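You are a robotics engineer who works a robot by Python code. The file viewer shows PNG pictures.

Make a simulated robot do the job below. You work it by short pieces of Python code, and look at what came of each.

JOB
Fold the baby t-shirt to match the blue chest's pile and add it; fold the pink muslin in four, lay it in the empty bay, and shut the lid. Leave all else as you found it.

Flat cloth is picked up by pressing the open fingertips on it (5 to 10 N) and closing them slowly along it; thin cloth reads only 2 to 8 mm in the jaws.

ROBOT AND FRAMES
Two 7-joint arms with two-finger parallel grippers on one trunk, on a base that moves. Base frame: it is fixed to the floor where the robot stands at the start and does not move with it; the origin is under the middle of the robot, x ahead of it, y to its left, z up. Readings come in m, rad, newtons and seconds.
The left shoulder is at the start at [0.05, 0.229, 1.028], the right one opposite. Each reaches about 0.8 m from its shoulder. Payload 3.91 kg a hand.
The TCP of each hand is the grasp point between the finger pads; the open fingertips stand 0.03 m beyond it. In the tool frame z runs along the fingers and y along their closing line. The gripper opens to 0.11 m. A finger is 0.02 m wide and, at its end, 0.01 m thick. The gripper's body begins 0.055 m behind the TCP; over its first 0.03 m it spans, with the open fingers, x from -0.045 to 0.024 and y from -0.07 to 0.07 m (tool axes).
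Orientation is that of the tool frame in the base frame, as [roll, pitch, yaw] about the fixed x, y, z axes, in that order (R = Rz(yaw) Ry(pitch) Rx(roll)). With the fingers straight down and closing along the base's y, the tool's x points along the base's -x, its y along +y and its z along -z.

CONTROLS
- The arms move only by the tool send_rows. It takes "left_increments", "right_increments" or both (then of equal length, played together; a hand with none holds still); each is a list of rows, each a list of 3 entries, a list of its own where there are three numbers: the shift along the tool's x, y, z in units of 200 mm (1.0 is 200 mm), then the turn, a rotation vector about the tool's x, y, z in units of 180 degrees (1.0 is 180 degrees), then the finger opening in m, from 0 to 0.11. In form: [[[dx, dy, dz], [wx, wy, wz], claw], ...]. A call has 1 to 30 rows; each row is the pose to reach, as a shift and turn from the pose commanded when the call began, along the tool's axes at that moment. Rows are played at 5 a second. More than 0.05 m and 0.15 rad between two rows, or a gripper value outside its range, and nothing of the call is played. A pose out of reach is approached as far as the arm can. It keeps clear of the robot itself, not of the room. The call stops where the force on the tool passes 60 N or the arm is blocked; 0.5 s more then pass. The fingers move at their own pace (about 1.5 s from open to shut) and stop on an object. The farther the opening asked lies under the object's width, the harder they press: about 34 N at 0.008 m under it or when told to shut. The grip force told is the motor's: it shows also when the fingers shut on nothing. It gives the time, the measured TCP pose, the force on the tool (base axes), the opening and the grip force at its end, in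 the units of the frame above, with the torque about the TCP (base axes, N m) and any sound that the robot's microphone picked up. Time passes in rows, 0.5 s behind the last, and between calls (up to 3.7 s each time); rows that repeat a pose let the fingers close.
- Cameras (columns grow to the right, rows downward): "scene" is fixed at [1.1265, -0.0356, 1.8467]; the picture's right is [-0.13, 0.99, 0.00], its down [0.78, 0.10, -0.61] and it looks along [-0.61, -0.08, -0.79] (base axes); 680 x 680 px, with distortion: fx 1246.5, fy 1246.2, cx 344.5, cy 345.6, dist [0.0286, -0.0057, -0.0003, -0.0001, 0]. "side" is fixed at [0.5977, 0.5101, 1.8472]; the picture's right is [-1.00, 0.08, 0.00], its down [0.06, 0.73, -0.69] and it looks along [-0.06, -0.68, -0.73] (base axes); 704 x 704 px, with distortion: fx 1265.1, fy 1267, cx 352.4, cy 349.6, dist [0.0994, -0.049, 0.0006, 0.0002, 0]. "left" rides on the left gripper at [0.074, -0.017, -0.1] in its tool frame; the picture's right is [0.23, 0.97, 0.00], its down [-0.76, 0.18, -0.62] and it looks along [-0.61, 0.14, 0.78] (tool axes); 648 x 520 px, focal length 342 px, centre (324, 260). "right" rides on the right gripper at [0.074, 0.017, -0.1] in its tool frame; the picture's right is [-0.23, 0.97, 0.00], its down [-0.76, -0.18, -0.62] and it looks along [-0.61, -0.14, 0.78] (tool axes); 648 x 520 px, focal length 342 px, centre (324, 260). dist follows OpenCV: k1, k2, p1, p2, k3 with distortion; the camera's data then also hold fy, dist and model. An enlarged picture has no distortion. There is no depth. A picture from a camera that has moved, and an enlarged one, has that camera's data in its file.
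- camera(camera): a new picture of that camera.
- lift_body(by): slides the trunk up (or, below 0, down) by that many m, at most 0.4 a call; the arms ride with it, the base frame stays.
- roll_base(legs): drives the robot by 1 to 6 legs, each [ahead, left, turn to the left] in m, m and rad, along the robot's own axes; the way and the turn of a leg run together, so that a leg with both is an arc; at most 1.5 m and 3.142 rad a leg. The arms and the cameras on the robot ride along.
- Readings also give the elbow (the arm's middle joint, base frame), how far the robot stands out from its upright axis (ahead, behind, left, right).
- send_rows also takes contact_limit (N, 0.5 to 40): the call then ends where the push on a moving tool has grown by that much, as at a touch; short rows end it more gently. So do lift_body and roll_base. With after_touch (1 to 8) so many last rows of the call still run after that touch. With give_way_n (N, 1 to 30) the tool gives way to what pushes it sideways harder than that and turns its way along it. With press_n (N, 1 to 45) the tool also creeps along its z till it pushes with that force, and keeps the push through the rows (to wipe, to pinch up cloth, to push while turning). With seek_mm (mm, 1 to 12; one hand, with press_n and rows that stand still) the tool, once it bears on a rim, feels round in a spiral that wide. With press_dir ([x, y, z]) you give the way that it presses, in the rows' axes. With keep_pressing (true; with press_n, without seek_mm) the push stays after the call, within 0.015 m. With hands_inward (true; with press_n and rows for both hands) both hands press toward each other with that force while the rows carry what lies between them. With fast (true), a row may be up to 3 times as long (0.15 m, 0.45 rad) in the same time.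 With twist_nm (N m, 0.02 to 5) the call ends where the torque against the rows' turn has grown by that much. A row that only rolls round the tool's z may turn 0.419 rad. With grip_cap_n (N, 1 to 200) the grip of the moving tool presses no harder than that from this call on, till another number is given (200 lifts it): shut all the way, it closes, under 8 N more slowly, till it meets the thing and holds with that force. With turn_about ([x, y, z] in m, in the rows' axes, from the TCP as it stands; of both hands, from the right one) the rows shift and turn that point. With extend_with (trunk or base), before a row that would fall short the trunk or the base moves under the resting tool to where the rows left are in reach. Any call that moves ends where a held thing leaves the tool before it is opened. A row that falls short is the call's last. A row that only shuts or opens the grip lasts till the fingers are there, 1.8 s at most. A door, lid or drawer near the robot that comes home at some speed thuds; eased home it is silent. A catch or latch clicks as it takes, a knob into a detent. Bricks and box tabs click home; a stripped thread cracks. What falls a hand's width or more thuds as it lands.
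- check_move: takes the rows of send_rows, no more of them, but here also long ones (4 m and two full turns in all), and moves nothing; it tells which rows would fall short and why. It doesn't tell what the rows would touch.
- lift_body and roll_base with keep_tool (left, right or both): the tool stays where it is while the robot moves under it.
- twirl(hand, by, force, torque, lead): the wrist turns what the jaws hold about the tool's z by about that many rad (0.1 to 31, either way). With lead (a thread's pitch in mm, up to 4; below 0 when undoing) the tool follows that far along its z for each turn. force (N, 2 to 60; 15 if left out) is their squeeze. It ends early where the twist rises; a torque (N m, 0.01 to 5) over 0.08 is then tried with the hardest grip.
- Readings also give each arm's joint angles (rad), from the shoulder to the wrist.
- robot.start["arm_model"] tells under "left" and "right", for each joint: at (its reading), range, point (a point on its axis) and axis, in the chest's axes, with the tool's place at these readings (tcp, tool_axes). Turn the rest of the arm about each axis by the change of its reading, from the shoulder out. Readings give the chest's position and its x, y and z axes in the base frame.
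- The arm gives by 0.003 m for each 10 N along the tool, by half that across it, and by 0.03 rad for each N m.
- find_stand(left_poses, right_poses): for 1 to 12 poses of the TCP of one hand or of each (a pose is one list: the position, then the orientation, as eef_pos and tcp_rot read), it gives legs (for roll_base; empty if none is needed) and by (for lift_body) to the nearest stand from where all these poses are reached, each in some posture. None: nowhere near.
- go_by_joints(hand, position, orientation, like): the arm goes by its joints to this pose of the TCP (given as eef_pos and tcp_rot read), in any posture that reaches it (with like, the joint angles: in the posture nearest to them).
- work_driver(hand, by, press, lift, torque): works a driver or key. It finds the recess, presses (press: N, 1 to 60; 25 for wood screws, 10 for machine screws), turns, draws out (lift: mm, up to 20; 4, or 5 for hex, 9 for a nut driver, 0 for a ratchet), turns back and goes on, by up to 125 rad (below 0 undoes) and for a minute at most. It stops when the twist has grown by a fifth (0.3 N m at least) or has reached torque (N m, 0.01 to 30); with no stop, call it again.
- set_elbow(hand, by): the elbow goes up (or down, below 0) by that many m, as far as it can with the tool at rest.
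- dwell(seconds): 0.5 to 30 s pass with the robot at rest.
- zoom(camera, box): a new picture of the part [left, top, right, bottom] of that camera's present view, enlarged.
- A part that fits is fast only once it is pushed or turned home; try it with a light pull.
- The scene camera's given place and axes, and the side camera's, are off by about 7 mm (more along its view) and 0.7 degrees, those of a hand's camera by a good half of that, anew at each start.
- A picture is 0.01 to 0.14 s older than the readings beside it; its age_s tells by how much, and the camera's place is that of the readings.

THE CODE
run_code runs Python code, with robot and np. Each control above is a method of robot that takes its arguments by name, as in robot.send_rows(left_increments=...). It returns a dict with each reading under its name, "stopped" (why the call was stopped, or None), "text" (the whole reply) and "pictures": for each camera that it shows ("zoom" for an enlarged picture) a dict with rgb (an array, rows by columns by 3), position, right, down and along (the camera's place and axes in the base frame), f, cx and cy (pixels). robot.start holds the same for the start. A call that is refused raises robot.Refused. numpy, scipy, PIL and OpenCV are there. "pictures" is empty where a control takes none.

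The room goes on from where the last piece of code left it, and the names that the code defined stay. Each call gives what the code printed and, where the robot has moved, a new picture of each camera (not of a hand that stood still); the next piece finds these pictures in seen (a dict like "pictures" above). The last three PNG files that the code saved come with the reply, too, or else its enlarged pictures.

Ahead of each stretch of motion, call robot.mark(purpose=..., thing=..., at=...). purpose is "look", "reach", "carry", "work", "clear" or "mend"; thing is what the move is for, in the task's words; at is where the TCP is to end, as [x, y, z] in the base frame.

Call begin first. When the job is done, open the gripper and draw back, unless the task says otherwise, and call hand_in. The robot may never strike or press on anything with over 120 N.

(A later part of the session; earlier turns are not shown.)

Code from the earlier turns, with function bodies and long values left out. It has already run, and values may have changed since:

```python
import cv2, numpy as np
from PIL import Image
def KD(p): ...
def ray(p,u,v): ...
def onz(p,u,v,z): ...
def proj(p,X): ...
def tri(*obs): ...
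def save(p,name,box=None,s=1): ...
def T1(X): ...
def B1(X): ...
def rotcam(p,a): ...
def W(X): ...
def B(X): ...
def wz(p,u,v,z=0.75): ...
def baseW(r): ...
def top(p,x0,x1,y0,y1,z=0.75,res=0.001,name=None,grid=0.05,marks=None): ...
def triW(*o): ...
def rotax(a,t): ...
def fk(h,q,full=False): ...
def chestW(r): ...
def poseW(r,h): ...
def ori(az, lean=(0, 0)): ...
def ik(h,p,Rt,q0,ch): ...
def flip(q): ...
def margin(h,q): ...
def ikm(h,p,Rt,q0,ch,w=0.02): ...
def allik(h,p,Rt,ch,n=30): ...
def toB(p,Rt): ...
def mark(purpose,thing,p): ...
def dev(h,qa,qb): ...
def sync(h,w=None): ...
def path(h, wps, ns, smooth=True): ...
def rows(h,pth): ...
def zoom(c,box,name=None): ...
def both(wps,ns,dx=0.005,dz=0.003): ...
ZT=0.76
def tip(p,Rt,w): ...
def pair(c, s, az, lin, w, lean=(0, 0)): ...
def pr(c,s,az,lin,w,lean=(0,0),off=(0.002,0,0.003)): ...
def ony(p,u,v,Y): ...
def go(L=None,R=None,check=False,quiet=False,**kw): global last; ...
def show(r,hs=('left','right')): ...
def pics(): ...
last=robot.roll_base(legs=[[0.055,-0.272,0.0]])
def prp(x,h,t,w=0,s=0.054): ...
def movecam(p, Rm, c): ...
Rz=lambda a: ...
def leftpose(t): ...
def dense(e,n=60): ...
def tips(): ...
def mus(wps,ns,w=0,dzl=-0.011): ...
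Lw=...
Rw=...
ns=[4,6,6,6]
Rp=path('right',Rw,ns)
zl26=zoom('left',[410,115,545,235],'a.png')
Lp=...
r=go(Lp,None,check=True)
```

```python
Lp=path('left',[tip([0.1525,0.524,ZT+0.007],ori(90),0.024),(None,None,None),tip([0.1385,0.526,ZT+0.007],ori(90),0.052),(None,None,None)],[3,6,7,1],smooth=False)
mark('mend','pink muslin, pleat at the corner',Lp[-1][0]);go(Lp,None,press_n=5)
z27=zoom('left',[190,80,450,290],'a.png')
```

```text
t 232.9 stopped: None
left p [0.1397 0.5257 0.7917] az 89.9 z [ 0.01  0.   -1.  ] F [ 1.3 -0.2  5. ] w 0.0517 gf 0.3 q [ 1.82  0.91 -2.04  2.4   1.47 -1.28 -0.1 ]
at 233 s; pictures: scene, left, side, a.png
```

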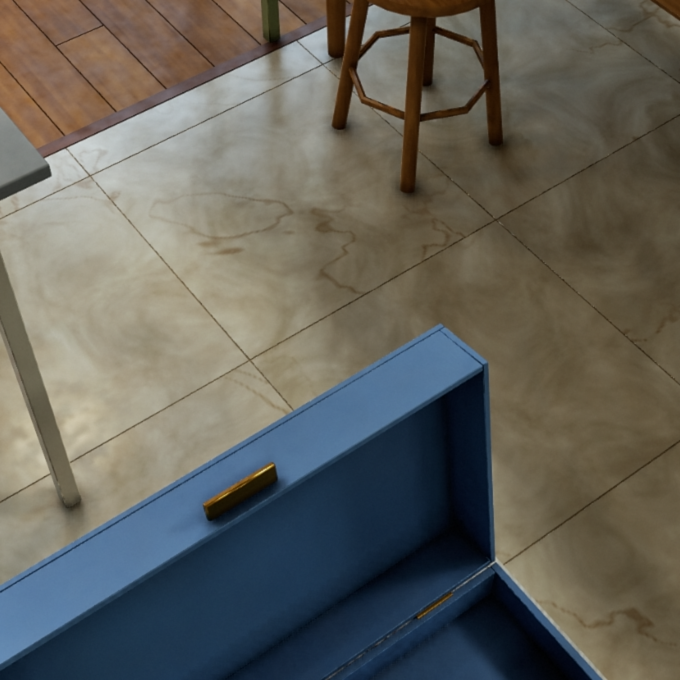

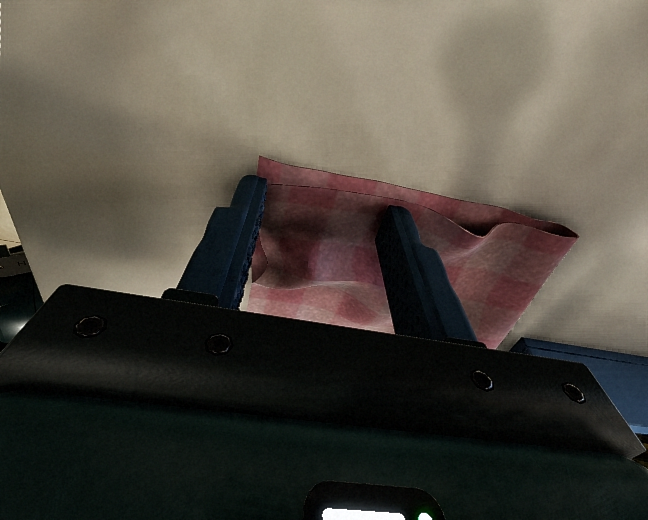

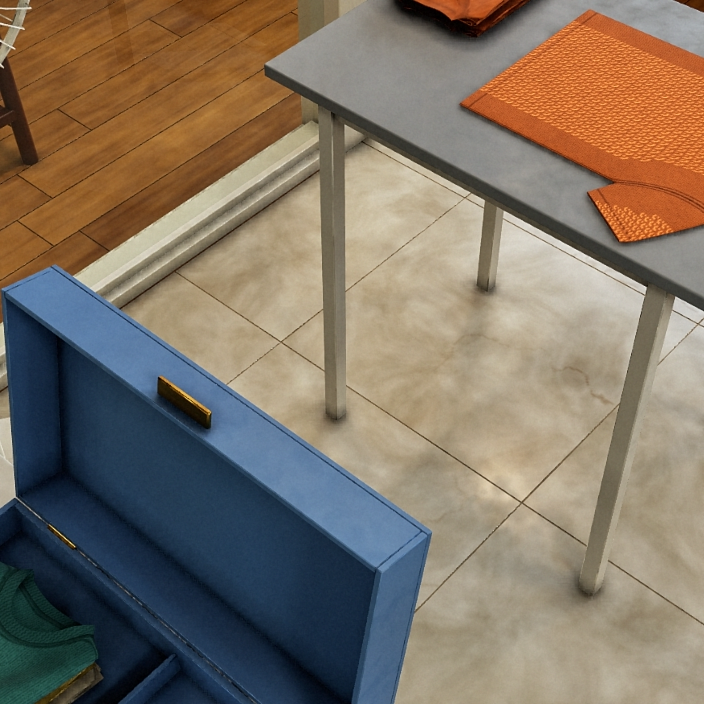

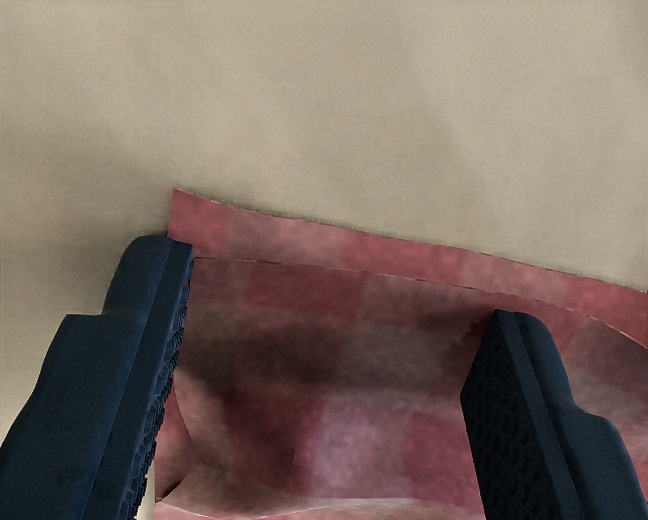

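```python
Lp=path('left',[tip([0.139,0.525,ZT+0.045],ori(92),0.05),tip([0.130,0.48,ZT+0.095],ori(150,(5,0)),0.043),tip([0.122,0.40,ZT+0.10],ori(180,(9,0)),0.04)],[4,8,6])
r=go(Lp,None,check=True)
if 'fall short' not in r['text']:
    mark('reach','pink muslin, middle of the folded strip',Lp[-1][0]);go(Lp,None)
    L28,R28=pics()
    a=top(L28,0.07,0.29,0.21,0.59,z=0.766,res=0.0005,grid=0.02);b=top(R28,0.07,0.29,0.21,0.59,z=0.766,res=0.0005,grid=0.02)
    Image.fromarray(np.vstack([np.array(a),np.array(b)])).save('a.png')
```

```text
every row is in reach
t 237.0 stopped: None
left p [0.1166 0.3999 0.8891] az 179.9 z [ 0.15 -0.01 -0.99] F [-0.1 -0.4  0.6] w 0.0416 gf 0.0 q [ 2.09  0.42 -1.8   2.36  1.76 -1.28  1.88]
at 237 s; pictures: scene, left, side, a.png
```

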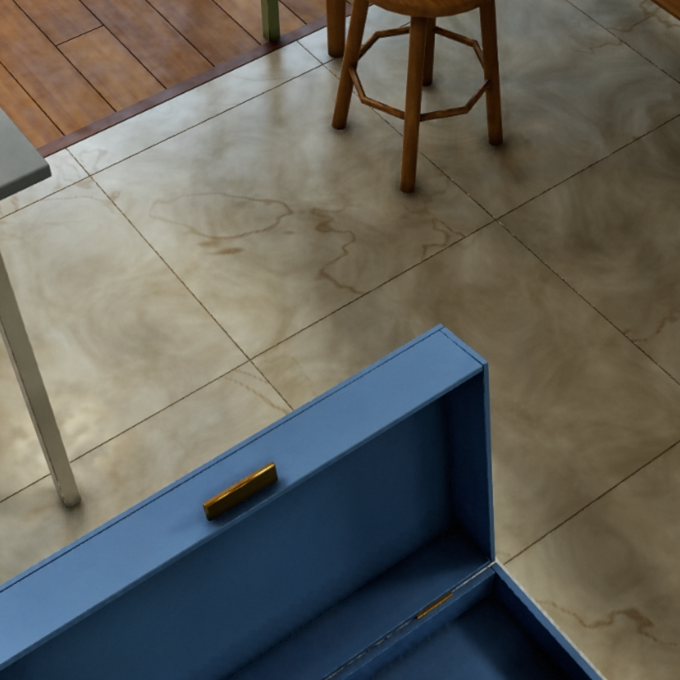

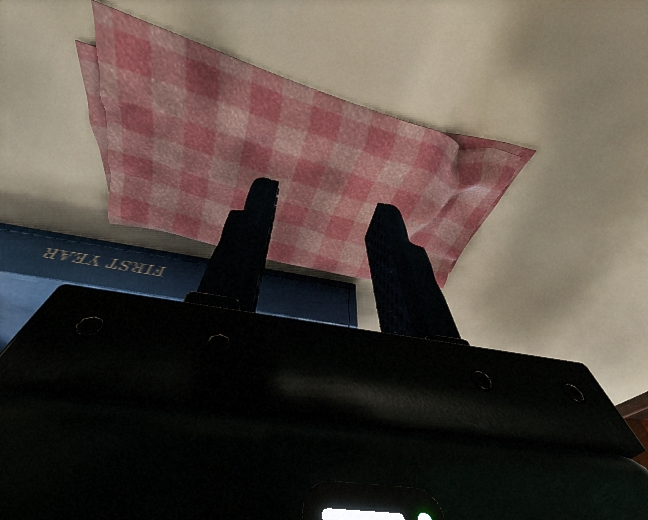

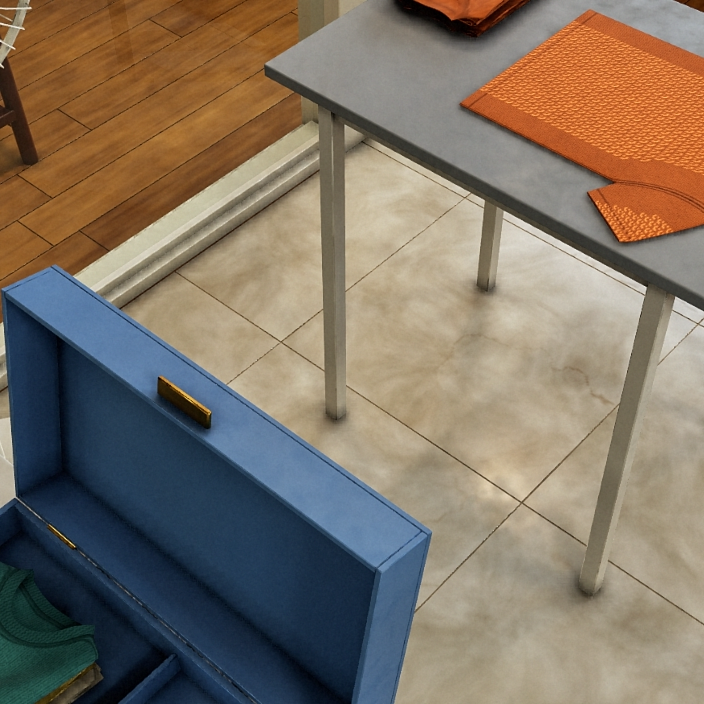

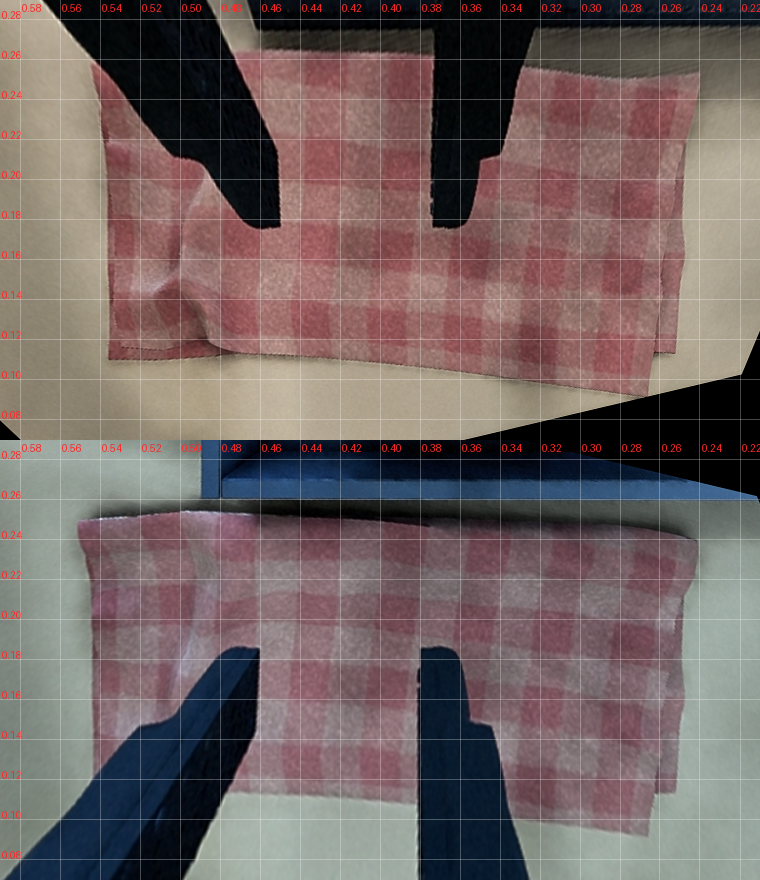

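```python
l,r_=pr([0.1825,0.3975,ZT+0.011],0.051,179,8,0.04,off=(0.002,0,0.003))
l0,r0=pr([0.1835,0.398,ZT+0.045],0.053,179,8,0.04,off=(0.002,0,0.003))
Lp=path('left',[l0,l],[4,5]);Rp=path('right',[r0,r_],[4,5])
r=go(Lp,Rp,check=True)
if 'fall short' not in r['text']:
    mark('reach','pink muslin, middle of the folded strip',Lp[-1][0]);go(Lp,Rp)
    if not last['stopped']:
        mark('work','pink muslin, pinch the second fold line',Lp[-1][0])
        Lp=path('left',[(None,None,None),(None,None,0.0),(None,None,None)],[7,9,2],smooth=False)
        Rp=path('right',[(None,None,None),(None,None,0.0),(None,None,None)],[7,9,2],smooth=False)
        go(Lp,Rp,press_n=8)
        zoom('right',[200,90,480,320],'a.png');zoom('left',[190,90,470,320],'b.png')
```

```text
every row is in reach
t 239.1 stopped: None
left p [0.1261 0.3992 0.7995] az 179.1 z [ 0.14 -0.01 -0.99] F [ 0.1 -0.1  0.4] w 0.0416 gf 0.0 q [ 1.91  0.34 -2.02  2.33  1.45 -1.16  1.96]
right p [0.2392 0.3958 0.803 ] az -0.8 z [-0.15  0.   -0.99] F [0.3 0.2 0.2] w 0.04 gf 0.0 q [ 1.68  0.08 -1.81  1.51  1.84 -1.37 -1.76]
t 244.7 stopped: None
left p [0.1272 0.3978 0.7928] az 178.9 z [ 0.13 -0.   -0.99] F [0.3 0.  8.2] w 0.0028 gf 33.8 q [ 1.89  0.33 -2.03  2.31  1.43 -1.16  1.95]
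right p [0.2363 0.3965 0.7957] az -1.2 z [-0.14  0.01 -0.99] F [-0.7  0.3  8.1] w 0.0021 gf 34.5 q [ 1.66  0.08 -1.82  1.52  1.82 -1.36 -1.74]
at 245 s; pictures: scene, right, left, side, a.png, b.png
```

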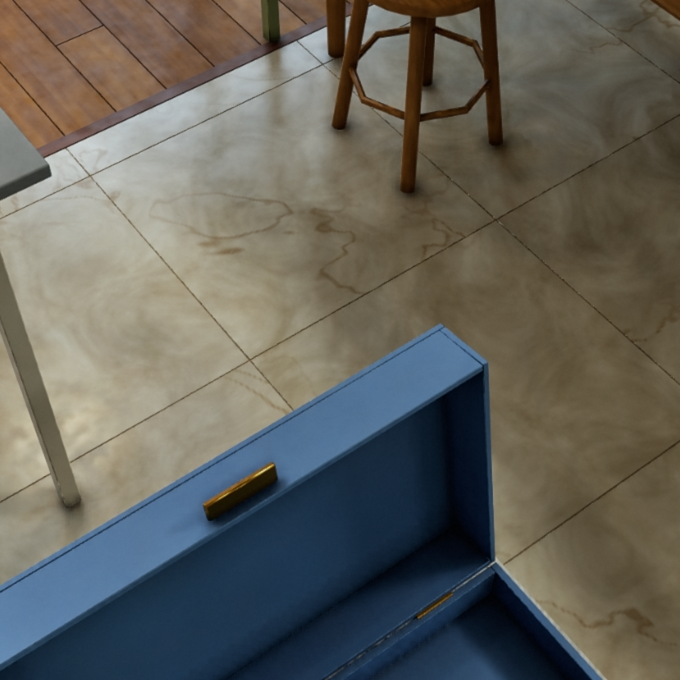

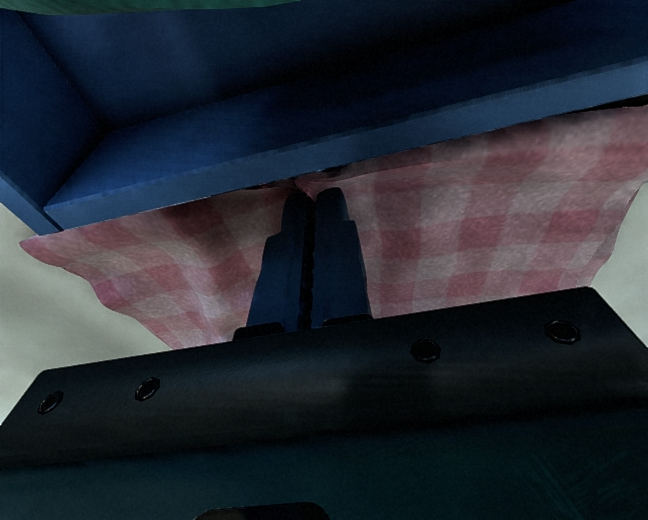

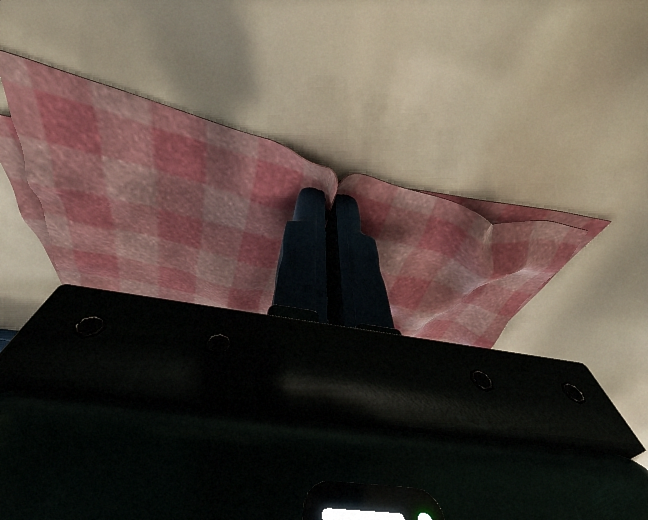

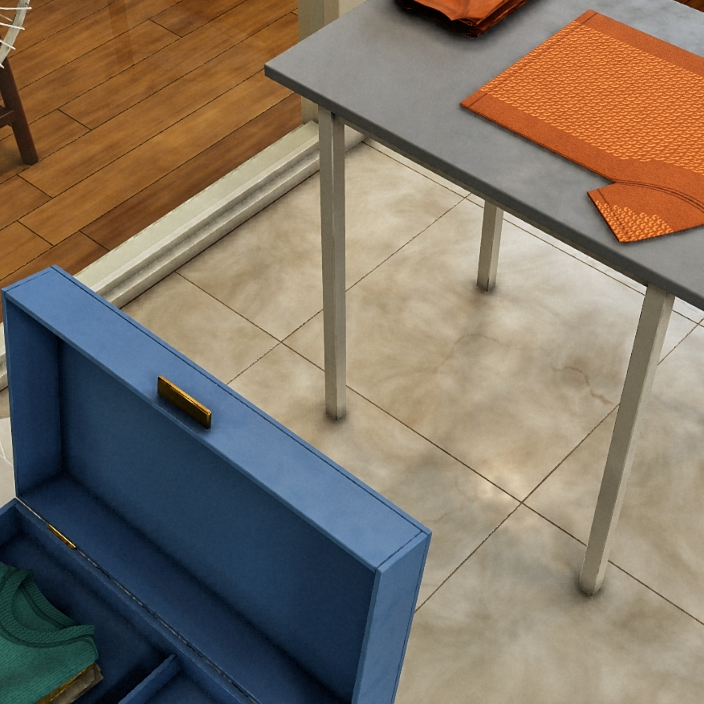

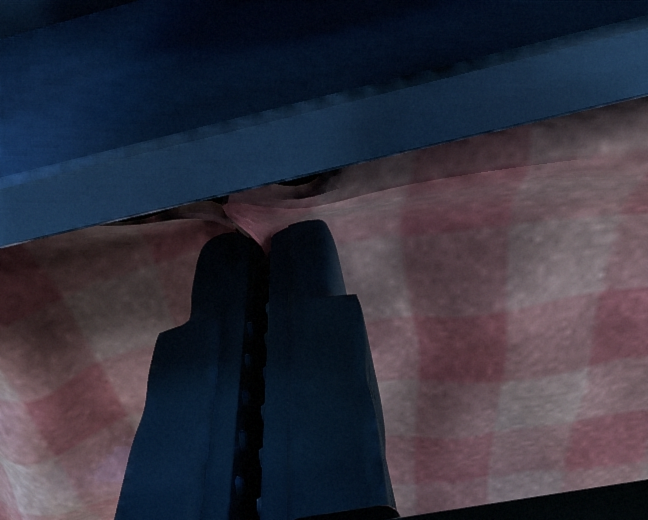

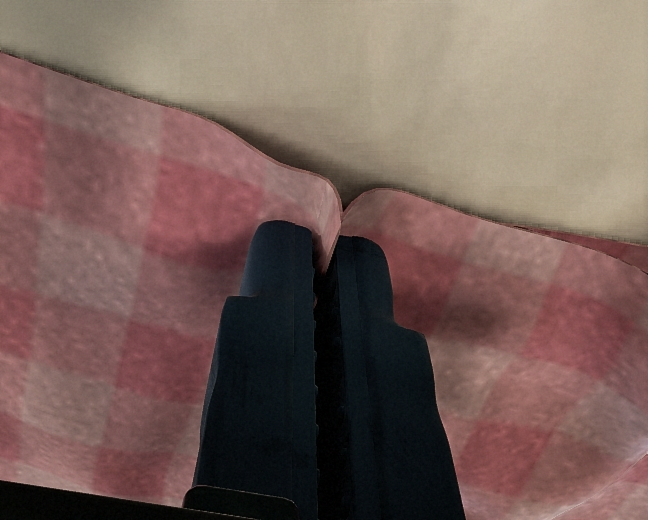

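```python
L29=seen['left'];c=wz(L29,611,220,0.763);print('lower-left corner now',c,'(was 0.110,0.536)')
tl,tr=tips();print(tl,tr)
if c[1]<0.525:
    m=(tl+tr)/2
    W_=[pr([0.1805,0.3972,ZT+h],0.0495,179,8,0,off=(0.002,0,0.003)) for h in (0.02,0.09,0.165)];ns=[3,7,8]
    Lp=path('left',[a for a,b in W_],ns);Rp=path('right',[b for a,b in W_],ns)
    mark('work','pink muslin, second fold by lifting its middle',Lp[-1][0]);go(Lp,Rp)
    zoom('right',[190,30,450,240],'a.png');zoom('left',[200,30,460,240],'b.png')
```

```text
lower-left corner now [0.1077 0.5202 0.763 ] (was 0.110,0.536)
[0.1312 0.3977 0.7631] [0.2321 0.3967 0.766 ]
t 248.8 stopped: None
left p [0.1272 0.3998 0.9524] az 179.1 z [ 0.14 -0.01 -0.99] F [ 2.2 -0.3  0.1] w 0.0028 gf 34.2 q [ 2.17  0.47 -1.68  2.26  1.96 -1.39  1.72]
right p [0.2369 0.3962 0.9538] az -0.7 z [-0.15  0.   -0.99] F [-2.1  0.  -0.2] w 0.0018 gf 34.0 q [ 1.9   0.09 -1.61  1.45  2.04 -1.63 -1.77]
at 249 s; pictures: scene, right, left, side, a.png, b.png
```

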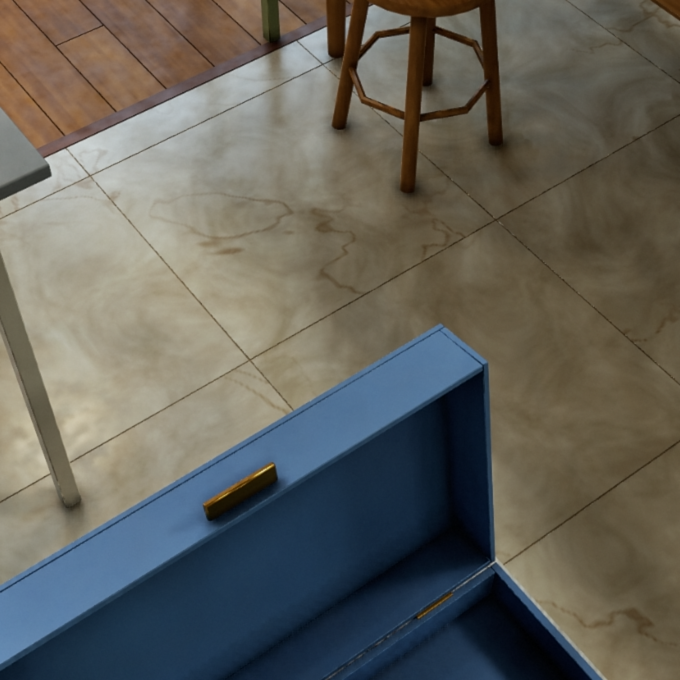

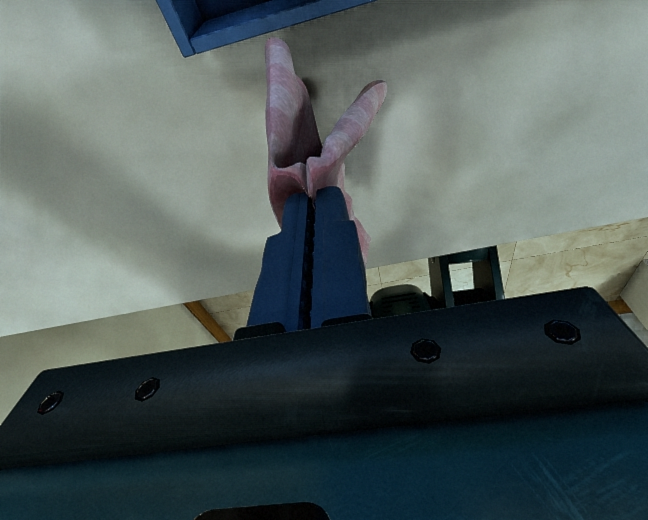

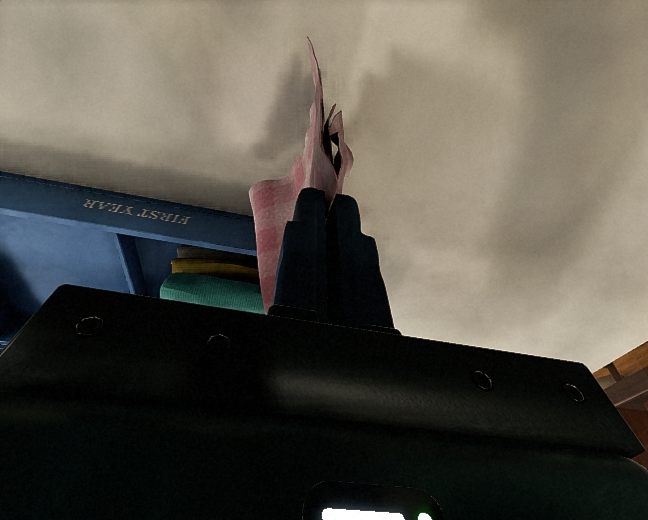

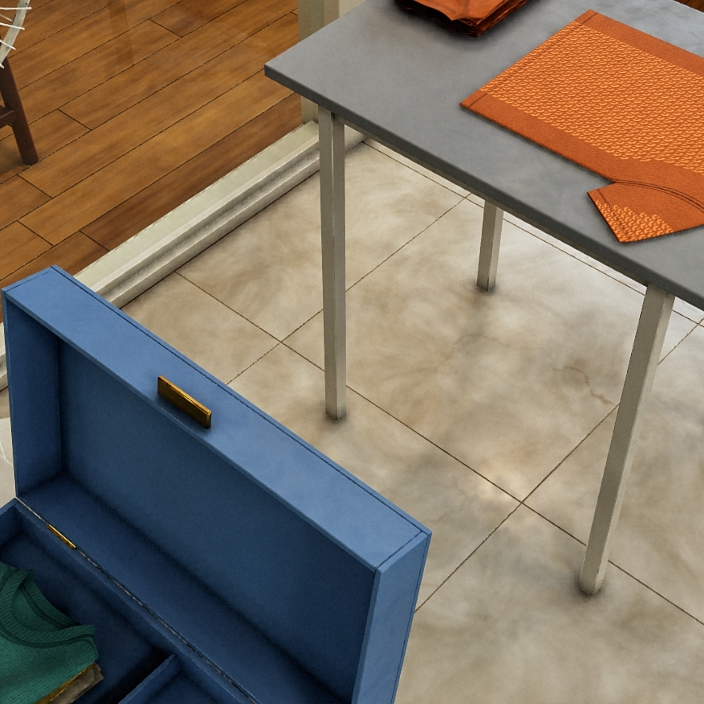

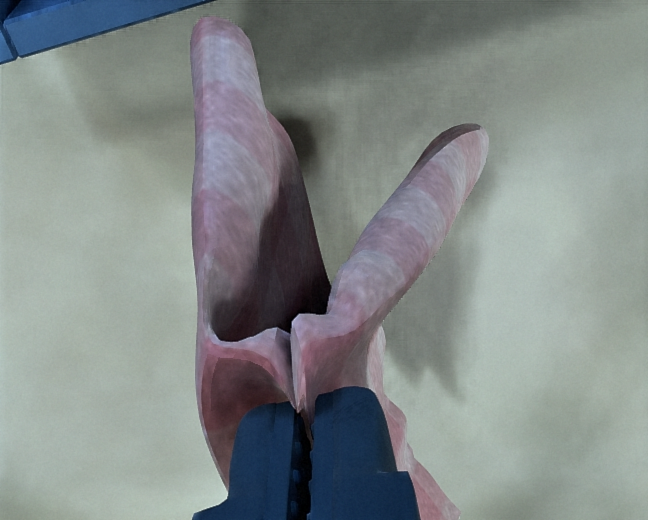

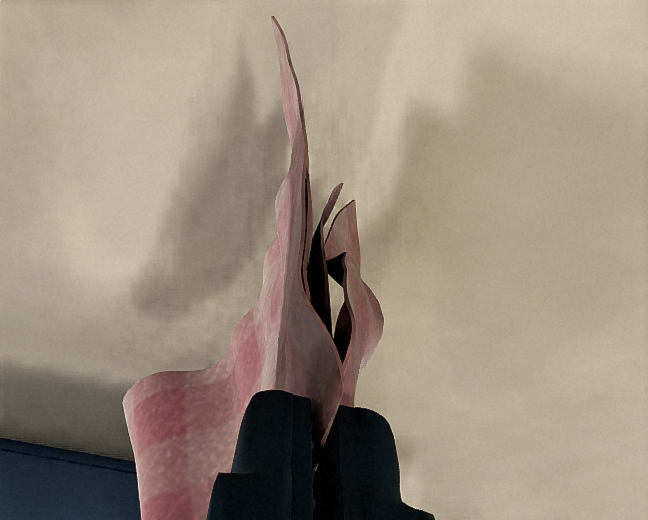

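```python
L30,R30=seen['left'],seen['right'];print(tips())
for z in (0.795,0.805,0.82):
    print(z,'right half near',wz(L30,308,38,z).round(3),'left half near',wz(L30,336,104,z).round(3),wz(L30,342,111,z).round(3),'| left half far',wz(R30,273,38,z).round(3),'right half far',wz(R30,384,82,z).round(3))
print('right half far corner',triW((R30,384,82),(L30,250,190)))
```

```text
[array([0.1315, 0.3996, 0.9227]), array([0.2325, 0.3962, 0.9241])]
0.795 right half near [0.101 0.378 0.795] left half near [0.136 0.404 0.795] [0.14  0.409 0.795] | left half far [0.271 0.415 0.795] right half far [0.228 0.35  0.795]
0.805 right half near [0.098 0.378 0.805] left half near [0.132 0.403 0.805] [0.136 0.408 0.805] | left half far [0.273 0.413 0.805] right half far [0.232 0.351 0.805]
0.82 right half near [0.094 0.378 0.82 ] left half near [0.126 0.402 0.82 ] [0.13  0.407 0.82 ] | left half far [0.276 0.411 0.82 ] right half far [0.237 0.353 0.82 ]
right half far corner (array([0.2263, 0.3487, 0.7917]), [0.0011, 0.0011])
at 249 s; pictures: none, as the robot has not moved
```

```python
ts=np.linspace(0,1,17)[1:];e=ts*ts*(3-2*ts)*0.6+0.4*ts
W_=[pr([0.181+0.055*t,0.398-0.135*t,ZT+0.163+0.06*np.sin(t*np.pi/2)],0.0488-0.001*t,179-76*t,8,0,(10*t,2*t),off=(0.002,0,0.002+0.001*t)) for t in e]
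Lp=[a for a,b in W_];Rp=[b for a,b in W_]
r=go(Lp,Rp,check=True)
if 'fall short' not in r['text']:
    mark('carry','folded pink muslin',Lp[-1][0]);go(Lp,Rp)
    if not last['stopped']:
        mark('carry','folded pink muslin',[0.21,0.225,1.01])
        last=robot.roll_base(legs=[[0,0,-0.227]]);show(last);print(baseW(last));sync('left');sync('right');print(tips())
```

```text
every row is in reach
t 253.7 stopped: None
left p [0.2192 0.3126 1.0111] az 101.6 z [ 0.2  -0.1  -0.97] F [0.1 0.3 0.2] w 0.0028 gf 34.1 q [ 2.03  0.24 -1.5   1.77  1.84 -1.54  0.2 ]
right p [0.244  0.2123 1.0151] az -75.7 z [ 0.15  0.16 -0.98] F [-0.1  0.2 -0.4] w 0.0018 gf 34.2 q [ 2.17  0.77 -1.71  1.94  2.   -1.47 -0.64]
t 255.0 stopped: None
left p [0.2024 0.2275 1.011 ] az 88.7 z [ 0.17 -0.14 -0.97] F [ 0.1 -0.1  0.4] w 0.0027 gf 34.3 q [ 2.03  0.24 -1.51  1.77  1.84 -1.54  0.2 ]
right p [0.2039 0.1239 1.0154] az -88.6 z [ 0.18  0.13 -0.98] F [-0.4  0.3 -0.5] w 0.0018 gf 33.7 q [ 2.17  0.77 -1.71  1.94  2.   -1.47 -0.65]
[-0.1622  0.3439 -0.2254]
[array([0.2076, 0.2233, 0.9818]), array([0.2092, 0.1277, 0.9861])]
at 255 s; pictures: scene, right, left, side
```

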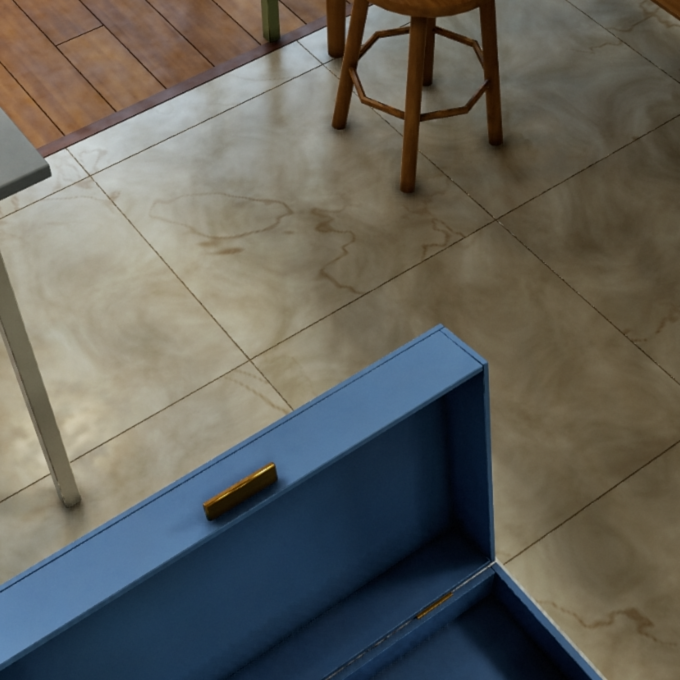

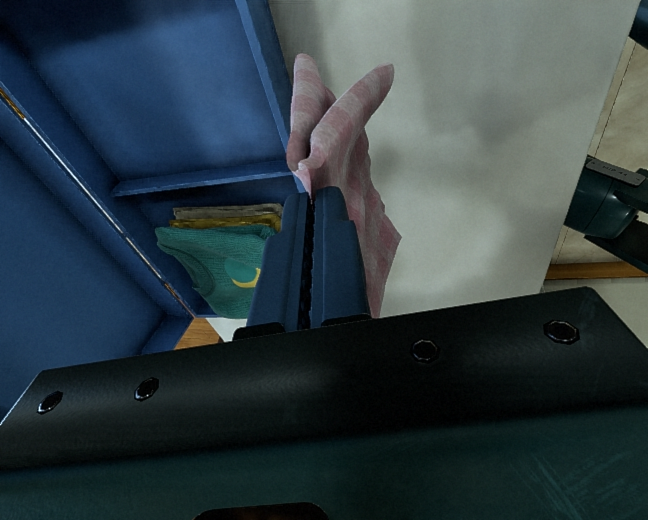

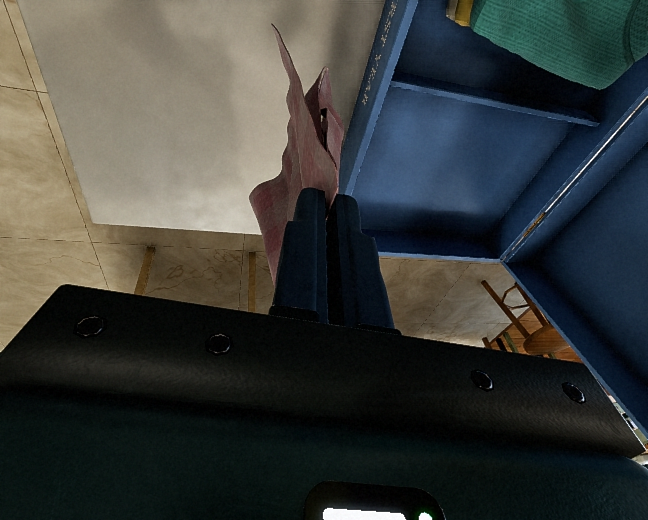

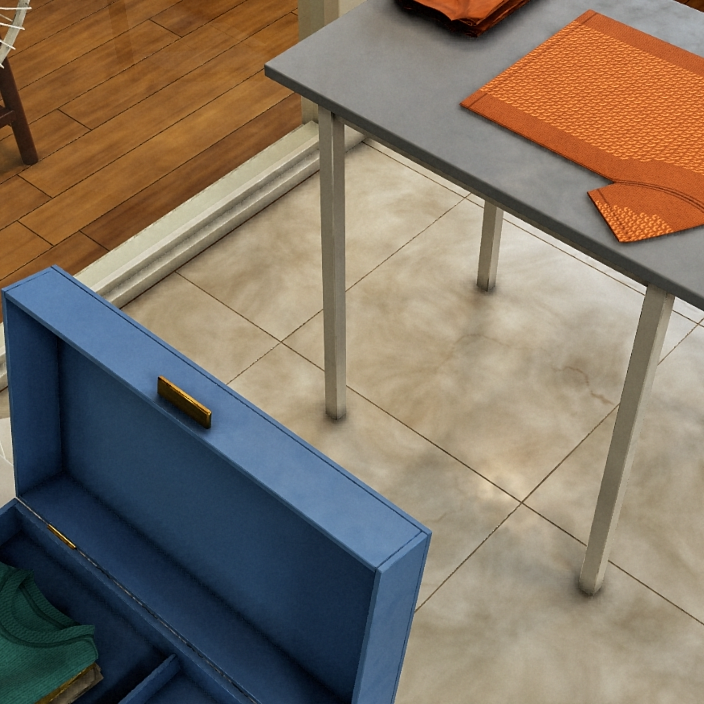

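```python
L31,R31=seen['left'],seen['right']
print('lower half, left corner',triW((L31,272,24),(R31,401,236)),'lower half, right corner',triW((L31,250,197),(R31,392,66)))
print('divider back top',triW((L31,598,124),(R31,113,193)))
print('right wall inner top',wz(L31,378,252,0.806),wz(L31,497,259,0.806),'divider',wz(L31,392,83,0.795),wz(L31,598,124,0.795),wz(R31,113,193,0.795),wz(R31,292,173,0.795))
print('floor corner back right',wz(L31,497,222,0.768),'floor at divider',wz(R31,120,181,0.768),wz(R31,288,159,0.768))
for z in (0.85,0.865): print(z,'upper half: left corners',wz(L31,325,67,z),'right corner',wz(R31,302,55,z))
a=top(L31,0.26,0.57,-0.01,0.26,z=0.80,res=0.0006,grid=0.02);b=top(R31,0.26,0.57,-0.01,0.26,z=0.80,res=0.0006,grid=0.02)
Image.fromarray(np.hstack([np.array(a),np.array(b)])).save('a.png')
zz=zoom('left',[235,10,385,210],'b.png')
```

```text
lower half, left corner (array([0.184 , 0.2591, 0.8667]), [0.0001, 0.0001]) lower half, right corner (array([0.1811, 0.1208, 0.8468]), [0.0002, 0.0002])
divider back top (array([0.5302, 0.2197, 0.7975]), [0.0007, 0.0007])
right wall inner top [0.3523 0.0194 0.806 ] [0.5389 0.0197 0.806 ] divider [0.2954 0.2186 0.795 ] [0.5321 0.2191 0.795 ] [0.5343 0.2215 0.795 ] [0.296  0.2239 0.795 ]
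floor corner back right [0.5342 0.0569 0.768 ] floor at divider [0.5415 0.2214 0.768 ] [0.3062 0.2219 0.768 ]
0.85 upper half: left corners [0.2224 0.2376 0.85  ] right corner [0.239  0.1022 0.85  ]
0.865 upper half: left corners [0.2191 0.2422 0.865 ] right corner [0.2349 0.0984 0.865 ]
at 256 s; pictures: a.png, b.png
```

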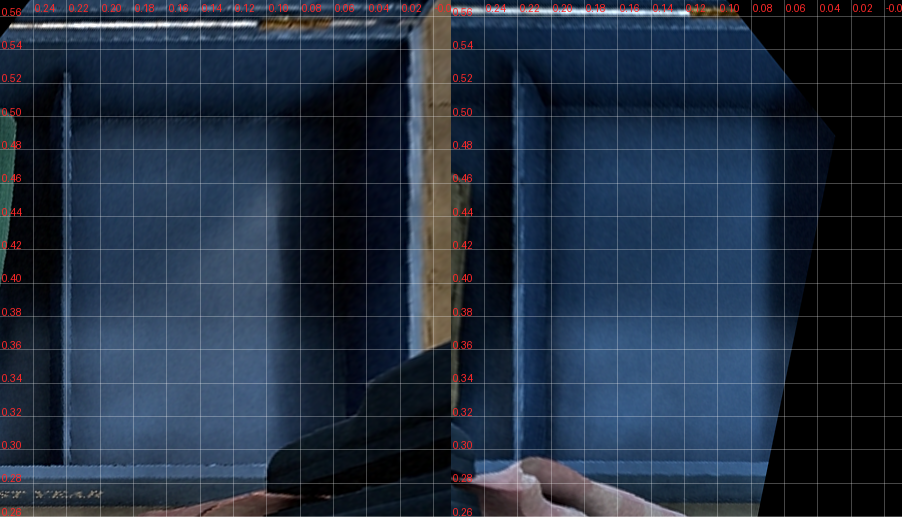

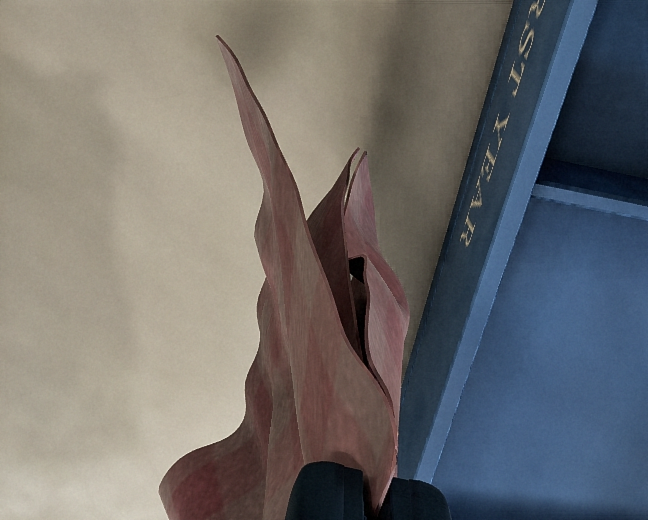

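```python
YB=0.116
def prb(x,z,t,w=0,s=0.0478,y=None): return pr([x,YB if y is None else y,z],s,90,8,w,(t,0),off=(0.002,0,0.003))
W_=[prb(0.31,0.985,17,y=0.14),prb(0.42,0.975,26,y=0.118),prb(0.485,0.945,32),prb(0.497,0.908,34)];ns=[7,7,6,5]
Lp=path('left',[a for a,b in W_],ns);Rp=path('right',[b for a,b in W_],ns)
r=go(Lp,Rp,check=True)
if 'fall short' not in r['text']:
    mark('carry','folded pink muslin into the empty bay',Lp[-1][0]);go(Lp,Rp)
```

```text
every row is in reach
t 261.1 stopped: None
left p [0.4799 0.1678 0.932 ] az 85.6 z [ 0.55 -0.14 -0.82] F [-0.2 -0.2  0.3] w 0.0027 gf 34.1 q [ 1.77 -0.05 -1.75  0.85  1.36 -1.18 -0.4 ]
right p [0.4824 0.0642 0.9356] az -85.3 z [ 0.55  0.14 -0.82] F [-0.5  0.3 -0.9] w 0.0018 gf 33.6 q [ 1.77  0.4  -1.73  1.02  1.68 -0.99 -1.22]
at 261 s; pictures: scene, right, left, side
```

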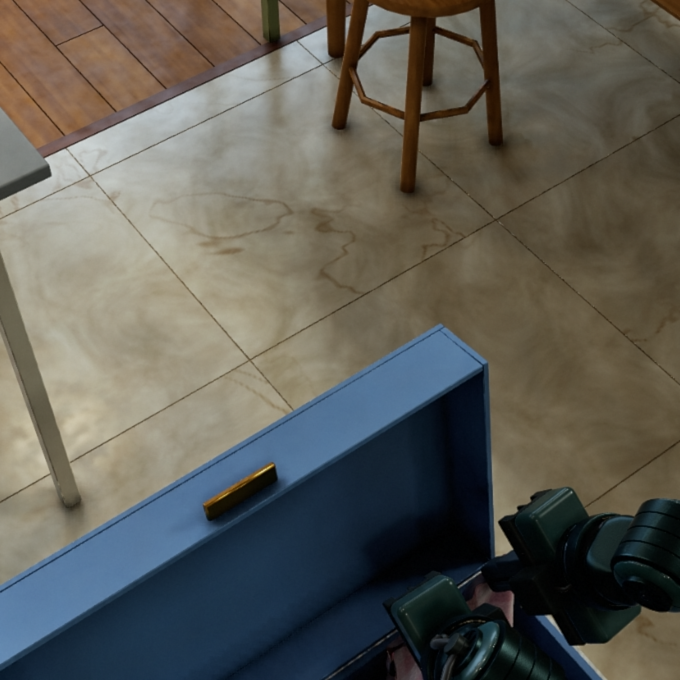

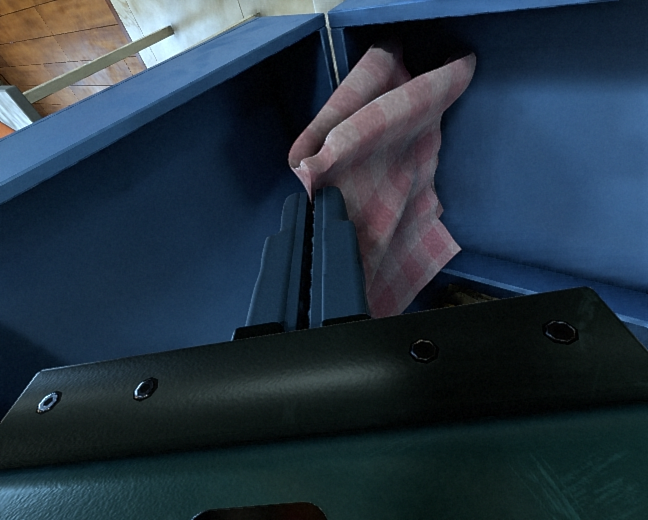

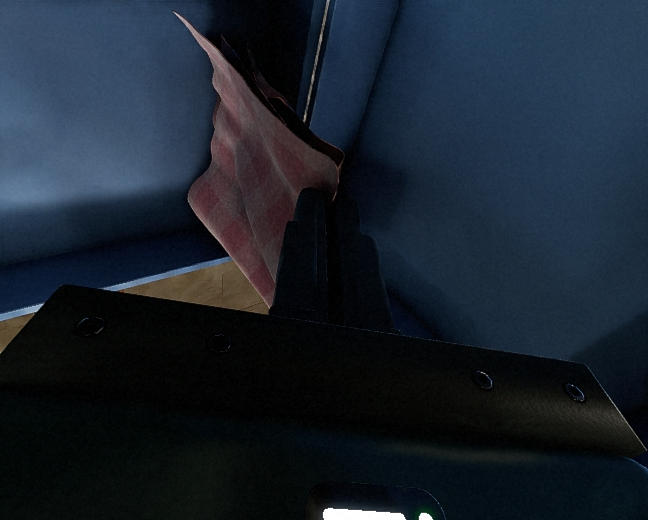

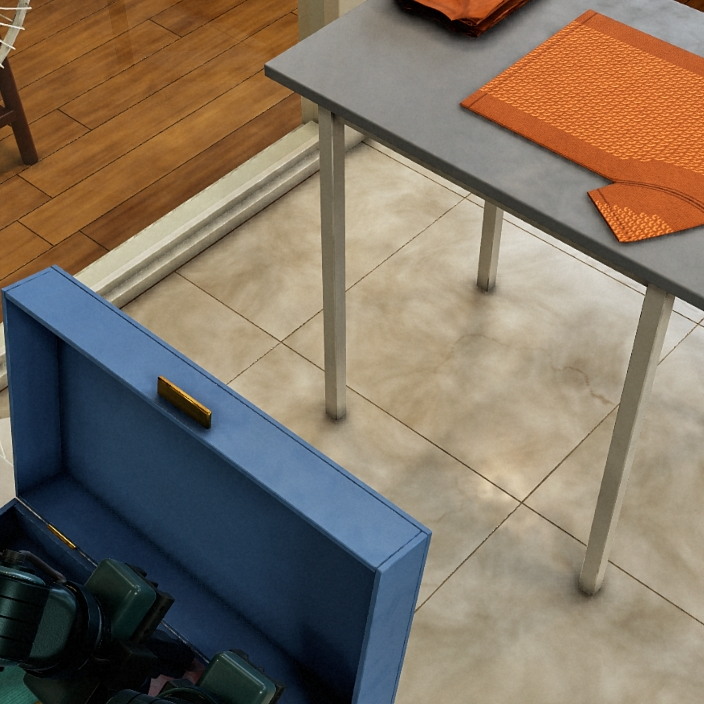

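```python
L32,R32=seen['left'],seen['right']
print('lower left corner',triW((L32,173,11),(R32,461,249)),'lower right corner',triW((L32,190,200),(R32,474,56)))
print('inner layer corner',triW((L32,221,36),(R32,444,210)))
def bright(p,g=0.6):
    return (255*(p['rgb']/255.)**g).astype(np.uint8)
za=zoom('left',[150,0,390,220]);zb=zoom('right',[280,20,500,280])
Image.fromarray(np.hstack([bright(za),bright(zb)])).save('a.png')
```

```text
lower left corner (array([0.4686, 0.2002, 0.7922]), [0.0006, 0.0006]) lower right corner (array([0.4781, 0.0612, 0.7653]), [0.0004, 0.0004])
inner layer corner (array([0.4965, 0.184 , 0.7684]), [0.0042, 0.0042])
at 262 s; pictures: a.png
```

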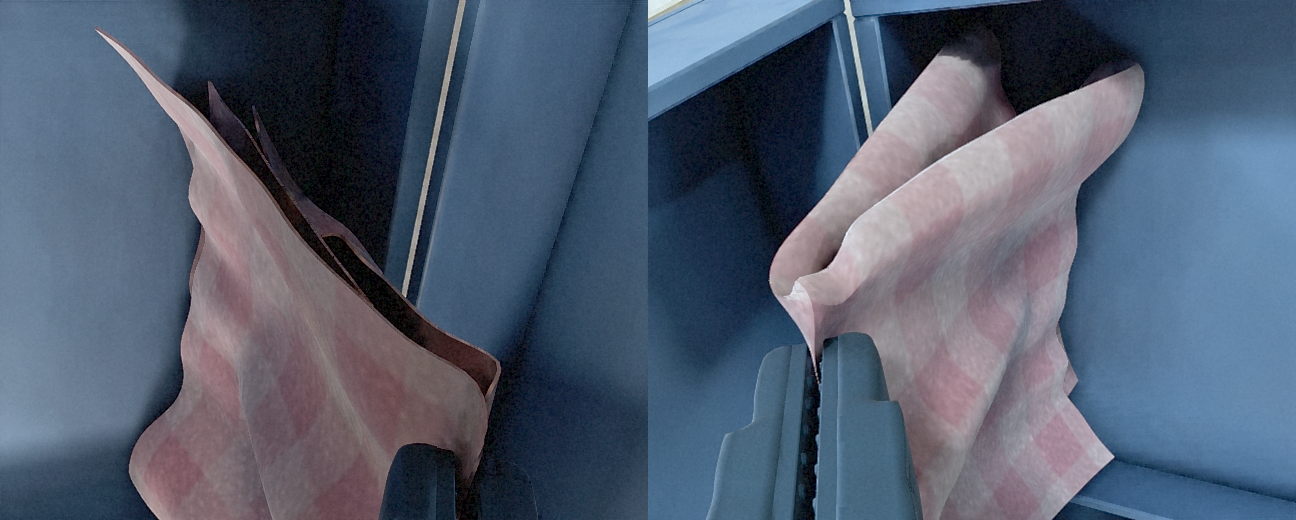

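```python
W_=[prb(0.465,0.902,36),prb(0.42,0.885,39),prb(0.378,0.85,38),prb(0.353,0.812,35),prb(0.344,0.788,32)];ns=[5,6,7,6,5]
Lp=path('left',[a for a,b in W_],ns);Rp=path('right',[b for a,b in W_],ns)
r=go(Lp,Rp,check=True)
if 'fall short' not in r['text']:
    mark('carry','folded pink muslin into the empty bay',Lp[-1][0]);go(Lp,Rp)
    za=zoom('left',[230,60,560,330]);zb=zoom('right',[110,60,440,330])
    Image.fromarray(np.hstack([bright(za,0.7),bright(zb,0.7)])).save('a.png')
```

```text
every row is in reach
t 268.0 stopped: None
left p [0.3272 0.1676 0.8127] az 86.0 z [ 0.53 -0.14 -0.84] F [-0.1 -0.1  0.4] w 0.0027 gf 34.3 q [ 1.73  0.03 -1.93  1.52  1.14 -1.2   0.28]
right p [0.3302 0.0639 0.8157] az -85.6 z [ 0.53  0.14 -0.84] F [-0.8  0.3 -0.7] w 0.0018 gf 33.6 q [ 1.75  0.81 -1.97  1.82  1.26 -0.79 -0.67]
at 268 s; pictures: scene, right, left, side, a.png
```

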